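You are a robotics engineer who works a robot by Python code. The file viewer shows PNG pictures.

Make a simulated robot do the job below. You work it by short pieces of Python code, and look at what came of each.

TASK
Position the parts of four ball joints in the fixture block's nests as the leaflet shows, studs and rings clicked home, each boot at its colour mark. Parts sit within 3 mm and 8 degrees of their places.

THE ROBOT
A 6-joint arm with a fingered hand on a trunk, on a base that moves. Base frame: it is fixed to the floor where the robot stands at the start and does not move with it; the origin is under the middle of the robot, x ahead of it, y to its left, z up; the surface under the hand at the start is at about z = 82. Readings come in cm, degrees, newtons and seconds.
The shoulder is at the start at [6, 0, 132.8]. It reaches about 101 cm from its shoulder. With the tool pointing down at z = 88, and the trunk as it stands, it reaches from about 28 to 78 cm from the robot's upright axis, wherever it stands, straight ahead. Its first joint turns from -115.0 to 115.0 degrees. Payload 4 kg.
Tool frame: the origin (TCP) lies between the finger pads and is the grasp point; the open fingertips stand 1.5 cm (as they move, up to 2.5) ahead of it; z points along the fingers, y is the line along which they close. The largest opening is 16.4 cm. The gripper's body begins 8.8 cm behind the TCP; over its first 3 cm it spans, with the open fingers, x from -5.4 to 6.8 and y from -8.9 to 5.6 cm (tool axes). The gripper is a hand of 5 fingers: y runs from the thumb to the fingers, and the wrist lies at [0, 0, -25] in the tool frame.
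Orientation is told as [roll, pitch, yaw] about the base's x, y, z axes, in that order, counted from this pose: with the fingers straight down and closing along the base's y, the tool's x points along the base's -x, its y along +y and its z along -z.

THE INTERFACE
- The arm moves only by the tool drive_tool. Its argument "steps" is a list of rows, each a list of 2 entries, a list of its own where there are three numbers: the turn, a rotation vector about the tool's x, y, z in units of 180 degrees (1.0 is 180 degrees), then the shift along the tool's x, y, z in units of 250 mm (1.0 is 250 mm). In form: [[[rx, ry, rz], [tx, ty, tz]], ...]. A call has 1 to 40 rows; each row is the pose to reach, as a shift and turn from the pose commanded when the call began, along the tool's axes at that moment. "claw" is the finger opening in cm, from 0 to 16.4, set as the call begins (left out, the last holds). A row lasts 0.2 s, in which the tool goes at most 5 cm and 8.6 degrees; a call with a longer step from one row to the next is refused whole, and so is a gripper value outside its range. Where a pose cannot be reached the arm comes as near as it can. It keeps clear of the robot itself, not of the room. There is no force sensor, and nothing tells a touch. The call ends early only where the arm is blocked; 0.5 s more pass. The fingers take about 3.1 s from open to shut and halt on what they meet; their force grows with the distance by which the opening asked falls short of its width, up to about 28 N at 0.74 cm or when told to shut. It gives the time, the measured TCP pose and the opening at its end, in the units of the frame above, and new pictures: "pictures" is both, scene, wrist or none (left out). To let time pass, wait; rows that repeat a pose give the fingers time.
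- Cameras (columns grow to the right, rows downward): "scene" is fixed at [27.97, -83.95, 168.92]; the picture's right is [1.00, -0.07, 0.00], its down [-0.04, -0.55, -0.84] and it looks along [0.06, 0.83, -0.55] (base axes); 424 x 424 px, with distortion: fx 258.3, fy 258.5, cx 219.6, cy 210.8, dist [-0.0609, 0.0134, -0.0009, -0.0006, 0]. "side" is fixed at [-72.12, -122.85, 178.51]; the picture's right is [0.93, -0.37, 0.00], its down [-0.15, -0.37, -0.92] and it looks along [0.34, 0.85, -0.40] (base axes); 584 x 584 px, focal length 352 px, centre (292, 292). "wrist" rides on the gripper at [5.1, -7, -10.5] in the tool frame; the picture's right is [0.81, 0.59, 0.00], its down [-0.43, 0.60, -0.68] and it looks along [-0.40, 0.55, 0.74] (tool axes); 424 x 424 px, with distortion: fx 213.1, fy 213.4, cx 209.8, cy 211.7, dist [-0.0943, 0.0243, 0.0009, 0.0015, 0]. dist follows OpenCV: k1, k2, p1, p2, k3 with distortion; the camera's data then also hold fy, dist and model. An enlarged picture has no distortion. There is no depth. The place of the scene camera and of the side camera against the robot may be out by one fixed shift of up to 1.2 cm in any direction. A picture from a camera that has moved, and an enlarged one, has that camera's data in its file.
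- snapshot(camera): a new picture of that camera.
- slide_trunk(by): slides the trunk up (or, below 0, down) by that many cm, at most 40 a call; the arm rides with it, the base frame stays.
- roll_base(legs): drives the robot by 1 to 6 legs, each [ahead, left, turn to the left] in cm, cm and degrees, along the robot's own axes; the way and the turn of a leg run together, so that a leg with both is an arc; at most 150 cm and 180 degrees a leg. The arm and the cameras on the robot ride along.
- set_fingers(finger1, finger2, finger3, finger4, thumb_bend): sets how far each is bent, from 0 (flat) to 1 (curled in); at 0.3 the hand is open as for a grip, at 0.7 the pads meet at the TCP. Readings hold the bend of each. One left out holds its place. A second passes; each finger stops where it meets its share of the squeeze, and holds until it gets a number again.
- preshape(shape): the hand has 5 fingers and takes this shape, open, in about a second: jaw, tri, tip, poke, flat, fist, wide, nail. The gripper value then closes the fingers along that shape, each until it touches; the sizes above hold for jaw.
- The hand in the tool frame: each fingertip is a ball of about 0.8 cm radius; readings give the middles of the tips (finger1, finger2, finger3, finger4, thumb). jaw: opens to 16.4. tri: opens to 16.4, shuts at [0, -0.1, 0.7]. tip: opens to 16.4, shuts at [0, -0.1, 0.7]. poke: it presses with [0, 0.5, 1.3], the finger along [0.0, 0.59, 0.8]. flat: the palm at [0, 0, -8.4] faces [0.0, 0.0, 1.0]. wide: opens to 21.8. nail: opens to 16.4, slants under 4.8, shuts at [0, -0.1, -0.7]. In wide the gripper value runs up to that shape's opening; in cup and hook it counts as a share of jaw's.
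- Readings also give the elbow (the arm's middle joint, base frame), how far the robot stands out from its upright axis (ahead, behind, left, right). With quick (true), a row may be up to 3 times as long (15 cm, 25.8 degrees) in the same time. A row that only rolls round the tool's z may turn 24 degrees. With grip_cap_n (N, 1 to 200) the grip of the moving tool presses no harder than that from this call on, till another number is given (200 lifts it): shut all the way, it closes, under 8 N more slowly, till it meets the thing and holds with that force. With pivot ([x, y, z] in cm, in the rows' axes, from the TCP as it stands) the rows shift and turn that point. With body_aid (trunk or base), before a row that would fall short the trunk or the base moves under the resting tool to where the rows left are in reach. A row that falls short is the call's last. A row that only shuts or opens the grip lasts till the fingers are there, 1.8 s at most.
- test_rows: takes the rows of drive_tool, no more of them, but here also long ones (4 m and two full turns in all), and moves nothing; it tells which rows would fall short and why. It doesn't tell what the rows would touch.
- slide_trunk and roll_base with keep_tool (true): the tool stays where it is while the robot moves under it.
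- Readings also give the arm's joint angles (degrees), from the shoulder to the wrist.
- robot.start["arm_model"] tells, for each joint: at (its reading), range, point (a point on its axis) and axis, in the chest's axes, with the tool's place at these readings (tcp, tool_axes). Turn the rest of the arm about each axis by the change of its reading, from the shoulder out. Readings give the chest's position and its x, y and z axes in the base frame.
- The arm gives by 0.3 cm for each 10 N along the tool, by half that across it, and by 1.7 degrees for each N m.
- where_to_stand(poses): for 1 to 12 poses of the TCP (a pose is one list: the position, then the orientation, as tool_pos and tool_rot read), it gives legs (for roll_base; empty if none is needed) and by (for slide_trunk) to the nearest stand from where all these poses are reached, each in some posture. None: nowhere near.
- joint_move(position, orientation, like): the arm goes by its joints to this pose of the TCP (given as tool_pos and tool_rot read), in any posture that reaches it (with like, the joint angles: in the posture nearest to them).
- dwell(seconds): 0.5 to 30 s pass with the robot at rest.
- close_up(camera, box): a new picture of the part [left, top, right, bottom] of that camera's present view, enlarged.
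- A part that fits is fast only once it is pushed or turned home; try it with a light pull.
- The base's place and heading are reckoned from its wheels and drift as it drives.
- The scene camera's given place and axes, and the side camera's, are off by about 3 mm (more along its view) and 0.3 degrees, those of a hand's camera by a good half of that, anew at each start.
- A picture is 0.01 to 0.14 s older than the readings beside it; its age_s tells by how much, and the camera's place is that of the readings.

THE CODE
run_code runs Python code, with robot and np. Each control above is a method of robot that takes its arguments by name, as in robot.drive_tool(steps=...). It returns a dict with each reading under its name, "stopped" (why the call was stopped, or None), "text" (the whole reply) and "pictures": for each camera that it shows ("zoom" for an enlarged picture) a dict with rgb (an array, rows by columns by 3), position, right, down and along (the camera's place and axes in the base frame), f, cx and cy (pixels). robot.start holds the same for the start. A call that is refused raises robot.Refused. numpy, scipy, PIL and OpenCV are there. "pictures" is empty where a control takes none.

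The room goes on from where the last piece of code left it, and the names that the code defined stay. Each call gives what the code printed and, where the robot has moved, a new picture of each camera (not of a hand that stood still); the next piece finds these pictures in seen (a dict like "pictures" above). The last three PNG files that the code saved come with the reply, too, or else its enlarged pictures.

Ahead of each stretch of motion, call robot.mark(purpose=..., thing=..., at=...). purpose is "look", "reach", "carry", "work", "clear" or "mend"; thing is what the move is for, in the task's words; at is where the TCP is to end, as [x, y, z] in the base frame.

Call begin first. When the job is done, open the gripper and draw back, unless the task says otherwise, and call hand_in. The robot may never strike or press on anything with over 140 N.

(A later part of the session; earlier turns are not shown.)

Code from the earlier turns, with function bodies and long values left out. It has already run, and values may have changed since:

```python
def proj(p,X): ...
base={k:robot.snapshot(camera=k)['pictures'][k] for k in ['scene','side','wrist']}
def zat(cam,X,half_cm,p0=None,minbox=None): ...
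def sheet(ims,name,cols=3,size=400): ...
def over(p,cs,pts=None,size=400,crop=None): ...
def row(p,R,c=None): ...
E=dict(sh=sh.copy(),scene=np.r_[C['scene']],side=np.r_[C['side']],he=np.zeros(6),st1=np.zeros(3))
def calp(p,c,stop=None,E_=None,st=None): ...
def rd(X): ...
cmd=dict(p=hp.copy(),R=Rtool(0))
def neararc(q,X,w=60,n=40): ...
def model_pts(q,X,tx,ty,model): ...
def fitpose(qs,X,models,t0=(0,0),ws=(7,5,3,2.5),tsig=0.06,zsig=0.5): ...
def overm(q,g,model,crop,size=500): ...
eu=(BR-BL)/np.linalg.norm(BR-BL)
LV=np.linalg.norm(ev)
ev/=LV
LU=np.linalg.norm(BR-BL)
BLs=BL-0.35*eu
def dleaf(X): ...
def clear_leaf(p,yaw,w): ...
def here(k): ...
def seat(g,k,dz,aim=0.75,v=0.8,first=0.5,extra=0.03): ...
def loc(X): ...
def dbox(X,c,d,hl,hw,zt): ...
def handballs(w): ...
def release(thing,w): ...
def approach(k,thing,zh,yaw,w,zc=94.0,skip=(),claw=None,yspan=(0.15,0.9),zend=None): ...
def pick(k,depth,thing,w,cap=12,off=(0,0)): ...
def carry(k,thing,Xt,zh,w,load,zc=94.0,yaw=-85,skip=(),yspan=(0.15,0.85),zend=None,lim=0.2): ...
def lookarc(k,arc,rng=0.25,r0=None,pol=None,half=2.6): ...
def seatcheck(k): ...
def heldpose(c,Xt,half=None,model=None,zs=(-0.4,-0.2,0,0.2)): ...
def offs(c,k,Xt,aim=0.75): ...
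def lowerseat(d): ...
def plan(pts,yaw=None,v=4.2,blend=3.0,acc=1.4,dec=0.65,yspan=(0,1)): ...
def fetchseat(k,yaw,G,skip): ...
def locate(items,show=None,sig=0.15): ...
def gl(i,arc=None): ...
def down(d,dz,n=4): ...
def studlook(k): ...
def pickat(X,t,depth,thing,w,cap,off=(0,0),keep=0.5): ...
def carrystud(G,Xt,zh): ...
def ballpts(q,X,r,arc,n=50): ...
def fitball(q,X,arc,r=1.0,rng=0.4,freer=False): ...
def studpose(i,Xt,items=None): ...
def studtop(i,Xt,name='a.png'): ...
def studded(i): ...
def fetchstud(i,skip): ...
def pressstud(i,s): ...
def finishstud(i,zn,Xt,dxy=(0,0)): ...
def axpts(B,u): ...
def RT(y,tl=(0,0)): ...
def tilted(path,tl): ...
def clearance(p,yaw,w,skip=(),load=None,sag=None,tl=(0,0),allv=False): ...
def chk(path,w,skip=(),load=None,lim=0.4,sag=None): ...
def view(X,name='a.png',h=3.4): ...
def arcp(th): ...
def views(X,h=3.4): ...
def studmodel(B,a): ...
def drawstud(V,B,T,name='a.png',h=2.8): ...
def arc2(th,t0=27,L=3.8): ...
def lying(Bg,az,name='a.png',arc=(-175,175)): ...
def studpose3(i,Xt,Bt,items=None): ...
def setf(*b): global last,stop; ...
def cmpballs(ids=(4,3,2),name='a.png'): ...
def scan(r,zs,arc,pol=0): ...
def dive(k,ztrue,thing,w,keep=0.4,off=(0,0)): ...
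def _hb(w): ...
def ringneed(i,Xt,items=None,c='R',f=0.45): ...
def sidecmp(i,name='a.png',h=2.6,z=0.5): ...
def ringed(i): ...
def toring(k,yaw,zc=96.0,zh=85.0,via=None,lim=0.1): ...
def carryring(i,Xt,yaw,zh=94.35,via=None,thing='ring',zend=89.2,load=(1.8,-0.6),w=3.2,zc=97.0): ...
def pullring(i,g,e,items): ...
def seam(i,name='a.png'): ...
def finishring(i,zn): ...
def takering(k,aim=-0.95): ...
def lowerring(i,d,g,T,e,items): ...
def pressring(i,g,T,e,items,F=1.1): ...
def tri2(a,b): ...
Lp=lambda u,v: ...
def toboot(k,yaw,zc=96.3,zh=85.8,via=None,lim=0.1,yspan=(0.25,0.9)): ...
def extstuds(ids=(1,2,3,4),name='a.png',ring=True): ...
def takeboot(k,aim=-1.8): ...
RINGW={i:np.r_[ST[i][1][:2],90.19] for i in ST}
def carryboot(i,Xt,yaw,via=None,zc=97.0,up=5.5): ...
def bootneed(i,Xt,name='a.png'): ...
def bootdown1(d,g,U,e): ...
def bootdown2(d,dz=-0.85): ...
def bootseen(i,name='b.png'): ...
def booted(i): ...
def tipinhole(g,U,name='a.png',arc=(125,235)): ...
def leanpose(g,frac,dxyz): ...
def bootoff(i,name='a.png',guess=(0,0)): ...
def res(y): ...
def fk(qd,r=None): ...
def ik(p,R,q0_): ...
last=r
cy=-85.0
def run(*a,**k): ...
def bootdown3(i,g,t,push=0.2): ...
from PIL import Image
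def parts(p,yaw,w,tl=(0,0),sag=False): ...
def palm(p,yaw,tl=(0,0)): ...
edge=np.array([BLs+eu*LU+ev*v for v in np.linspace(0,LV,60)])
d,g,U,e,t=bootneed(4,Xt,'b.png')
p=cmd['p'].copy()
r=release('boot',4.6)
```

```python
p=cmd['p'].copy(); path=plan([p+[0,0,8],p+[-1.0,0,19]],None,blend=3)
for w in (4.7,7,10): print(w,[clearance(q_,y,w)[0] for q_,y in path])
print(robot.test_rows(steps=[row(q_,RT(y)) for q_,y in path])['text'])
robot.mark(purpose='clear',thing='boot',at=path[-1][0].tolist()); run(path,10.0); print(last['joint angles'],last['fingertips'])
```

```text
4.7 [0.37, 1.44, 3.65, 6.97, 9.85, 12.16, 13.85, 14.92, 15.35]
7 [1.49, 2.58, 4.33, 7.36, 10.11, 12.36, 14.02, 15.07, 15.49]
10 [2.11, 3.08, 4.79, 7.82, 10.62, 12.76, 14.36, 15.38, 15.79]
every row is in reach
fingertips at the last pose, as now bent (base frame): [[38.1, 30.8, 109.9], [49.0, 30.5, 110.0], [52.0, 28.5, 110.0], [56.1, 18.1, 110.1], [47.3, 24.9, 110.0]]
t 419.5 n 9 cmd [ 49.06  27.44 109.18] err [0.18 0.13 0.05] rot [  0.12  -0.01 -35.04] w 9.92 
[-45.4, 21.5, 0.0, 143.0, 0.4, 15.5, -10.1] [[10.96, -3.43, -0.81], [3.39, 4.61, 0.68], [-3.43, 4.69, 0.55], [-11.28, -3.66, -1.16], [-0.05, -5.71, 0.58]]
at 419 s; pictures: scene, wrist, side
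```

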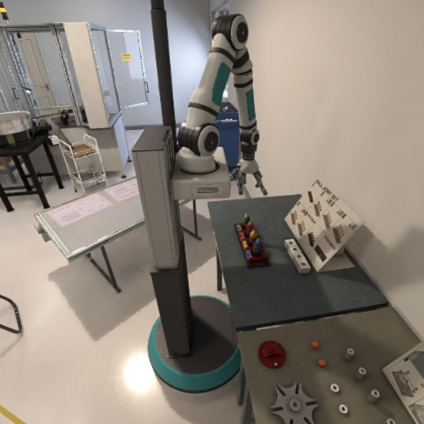

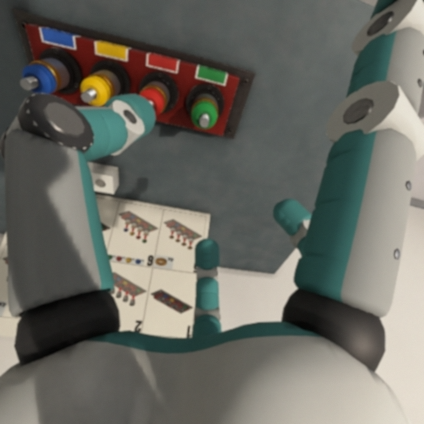

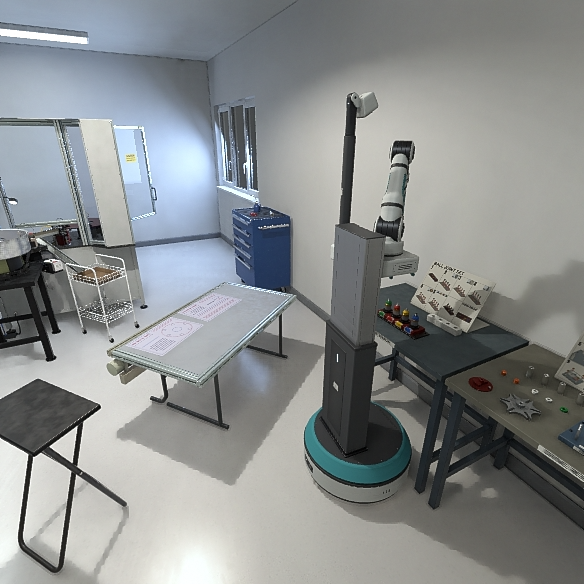

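```python
ims=[]; p0=robot.snapshot(camera='wrist')['pictures']['wrist']; q0=calp(p0,'wrist',None,st=0)
for c in ('wrist','scene','side'):
    for i in (1,2,3,4):
        N=np.r_[E['pN%d'%i],RINGW[i][2]]; X=N+[0,0,0.3]; h=4.0
        if c=='wrist':
            q=calp(zat('wrist',rd(X),h,q0),'wrist',None,st=0); ims.append(over(q,[],size=450,crop=(rd(X),h)))
        else:
            q=calp(zat(c,X,h,calp(base[c],c)),c); ims.append(over(q,[(N,1.65),(N+[0,0,1.85],1.04),(N+[0,0,3.41],0.495)],size=450,crop=(X,h)))
sheet(ims,'a.png',4,450)
ims=[]
Xf=np.array([50.6,16.8,88.]); q=calp(zat('side',Xf,17,calp(base['side'],'side')),'side'); ims.append(over(q,[],size=800,crop=(Xf,17)))
Xl=BLs+eu*LU*0.62+ev*LV*0.27; q=calp(zat('side',Xl,14,calp(base['side'],'side')),'side'); ims.append(over(q,[],np.array([proj(q,x) for x in edge[::2]]),size=800,crop=(Xl,14)))
sheet(ims,'b.png',2,800)
```

```text
at 419 s; pictures: a.png, b.png
```

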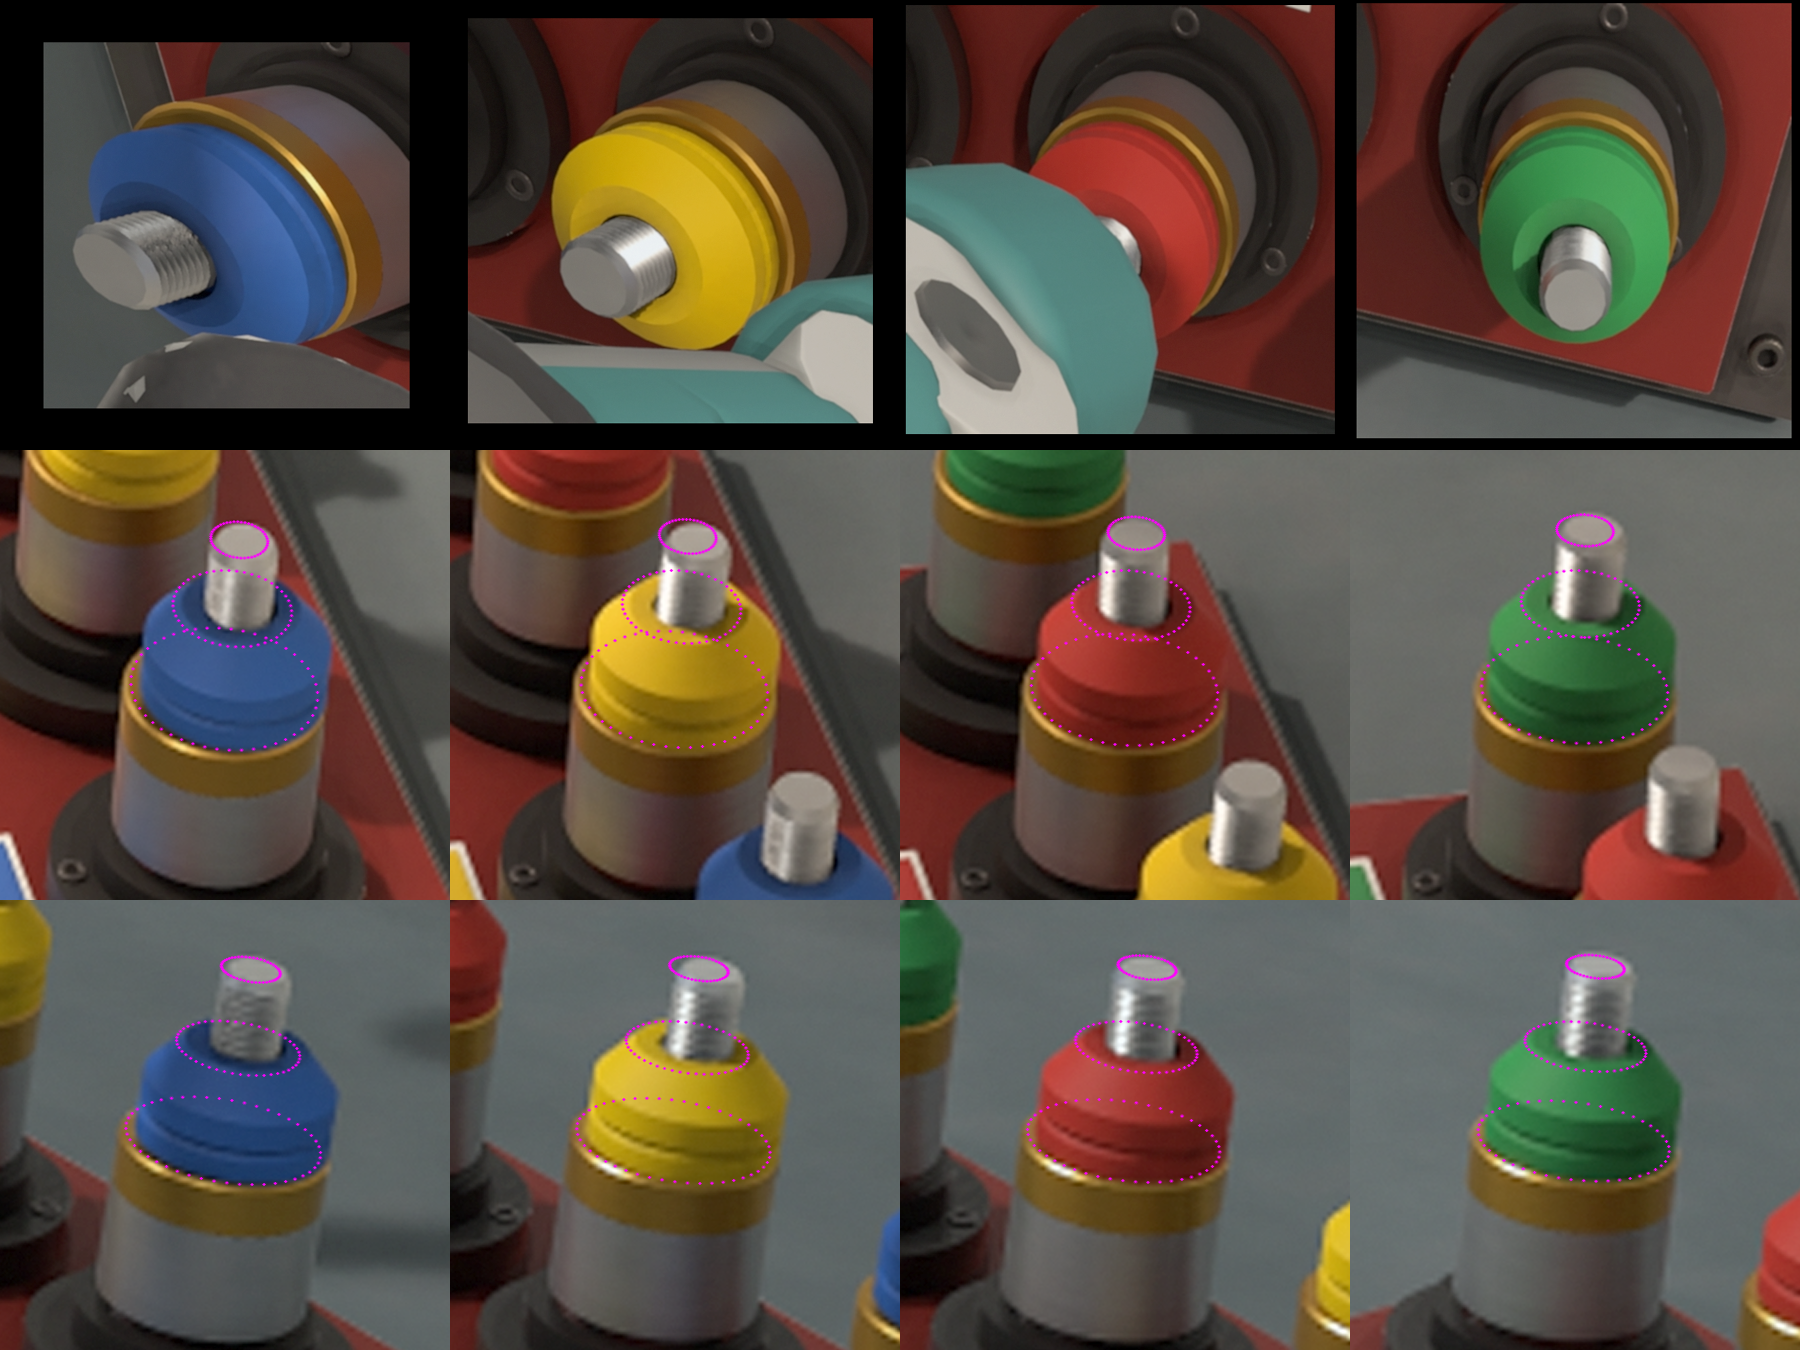

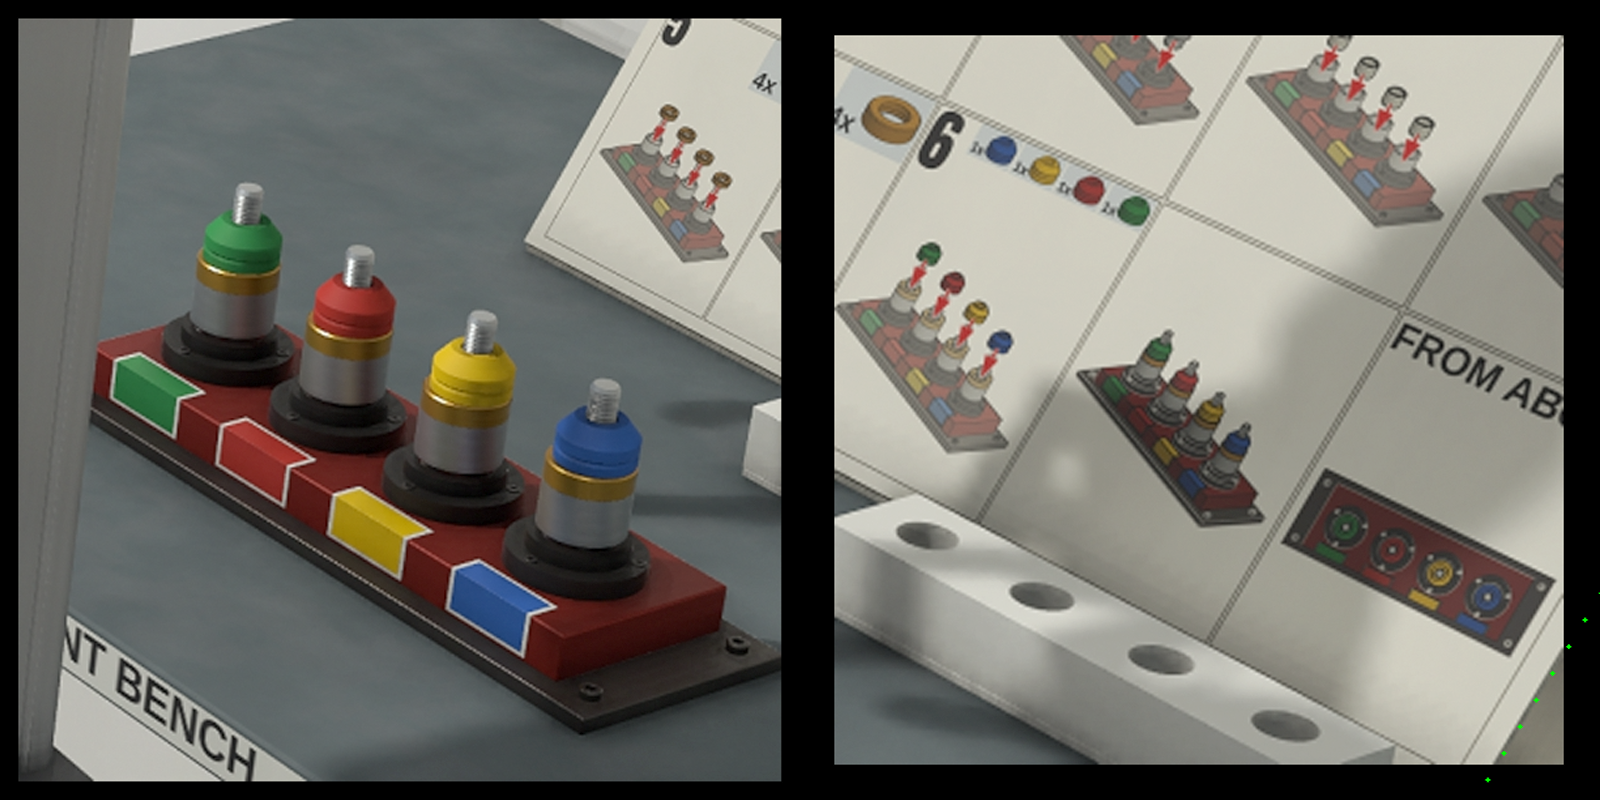

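```python
ims=[]
for c,box in (('scene',(190,160,424,424)),('side',(360,240,584,464))):
    a=robot.start['pictures'][c]['rgb']; b=robot.snapshot(camera=c)['pictures'][c]['rgb']
    df=np.clip(np.abs(a.astype(int)-b.astype(int))*3,0,255).astype(np.uint8)
    for im in (a,b,df): ims.append(np.array(Image.fromarray(im).crop(box).resize((600,600),Image.LANCZOS)))
sheet(ims,'a.png',3,600)
```

```text
at 419 s; pictures: a.png
```

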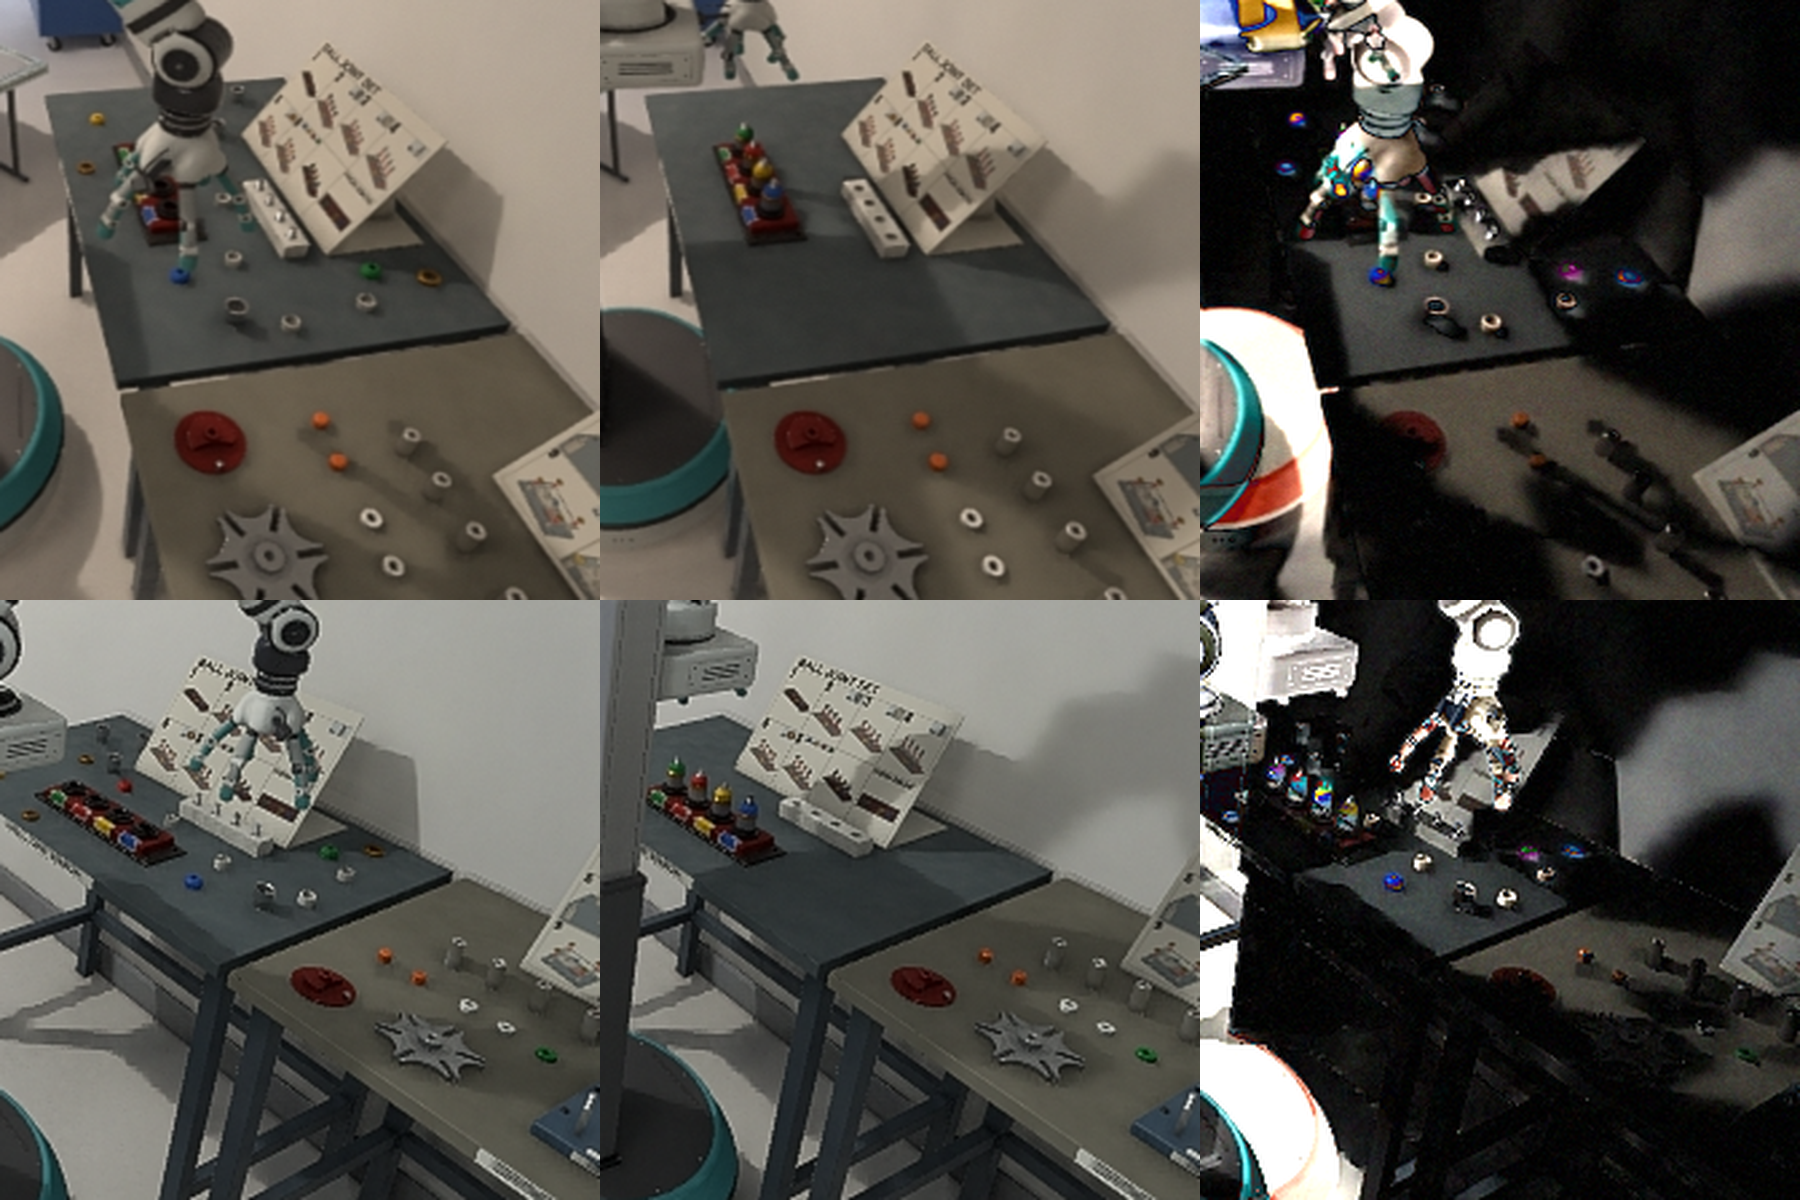

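Request:
hand_in()

```text
Handed in.
```

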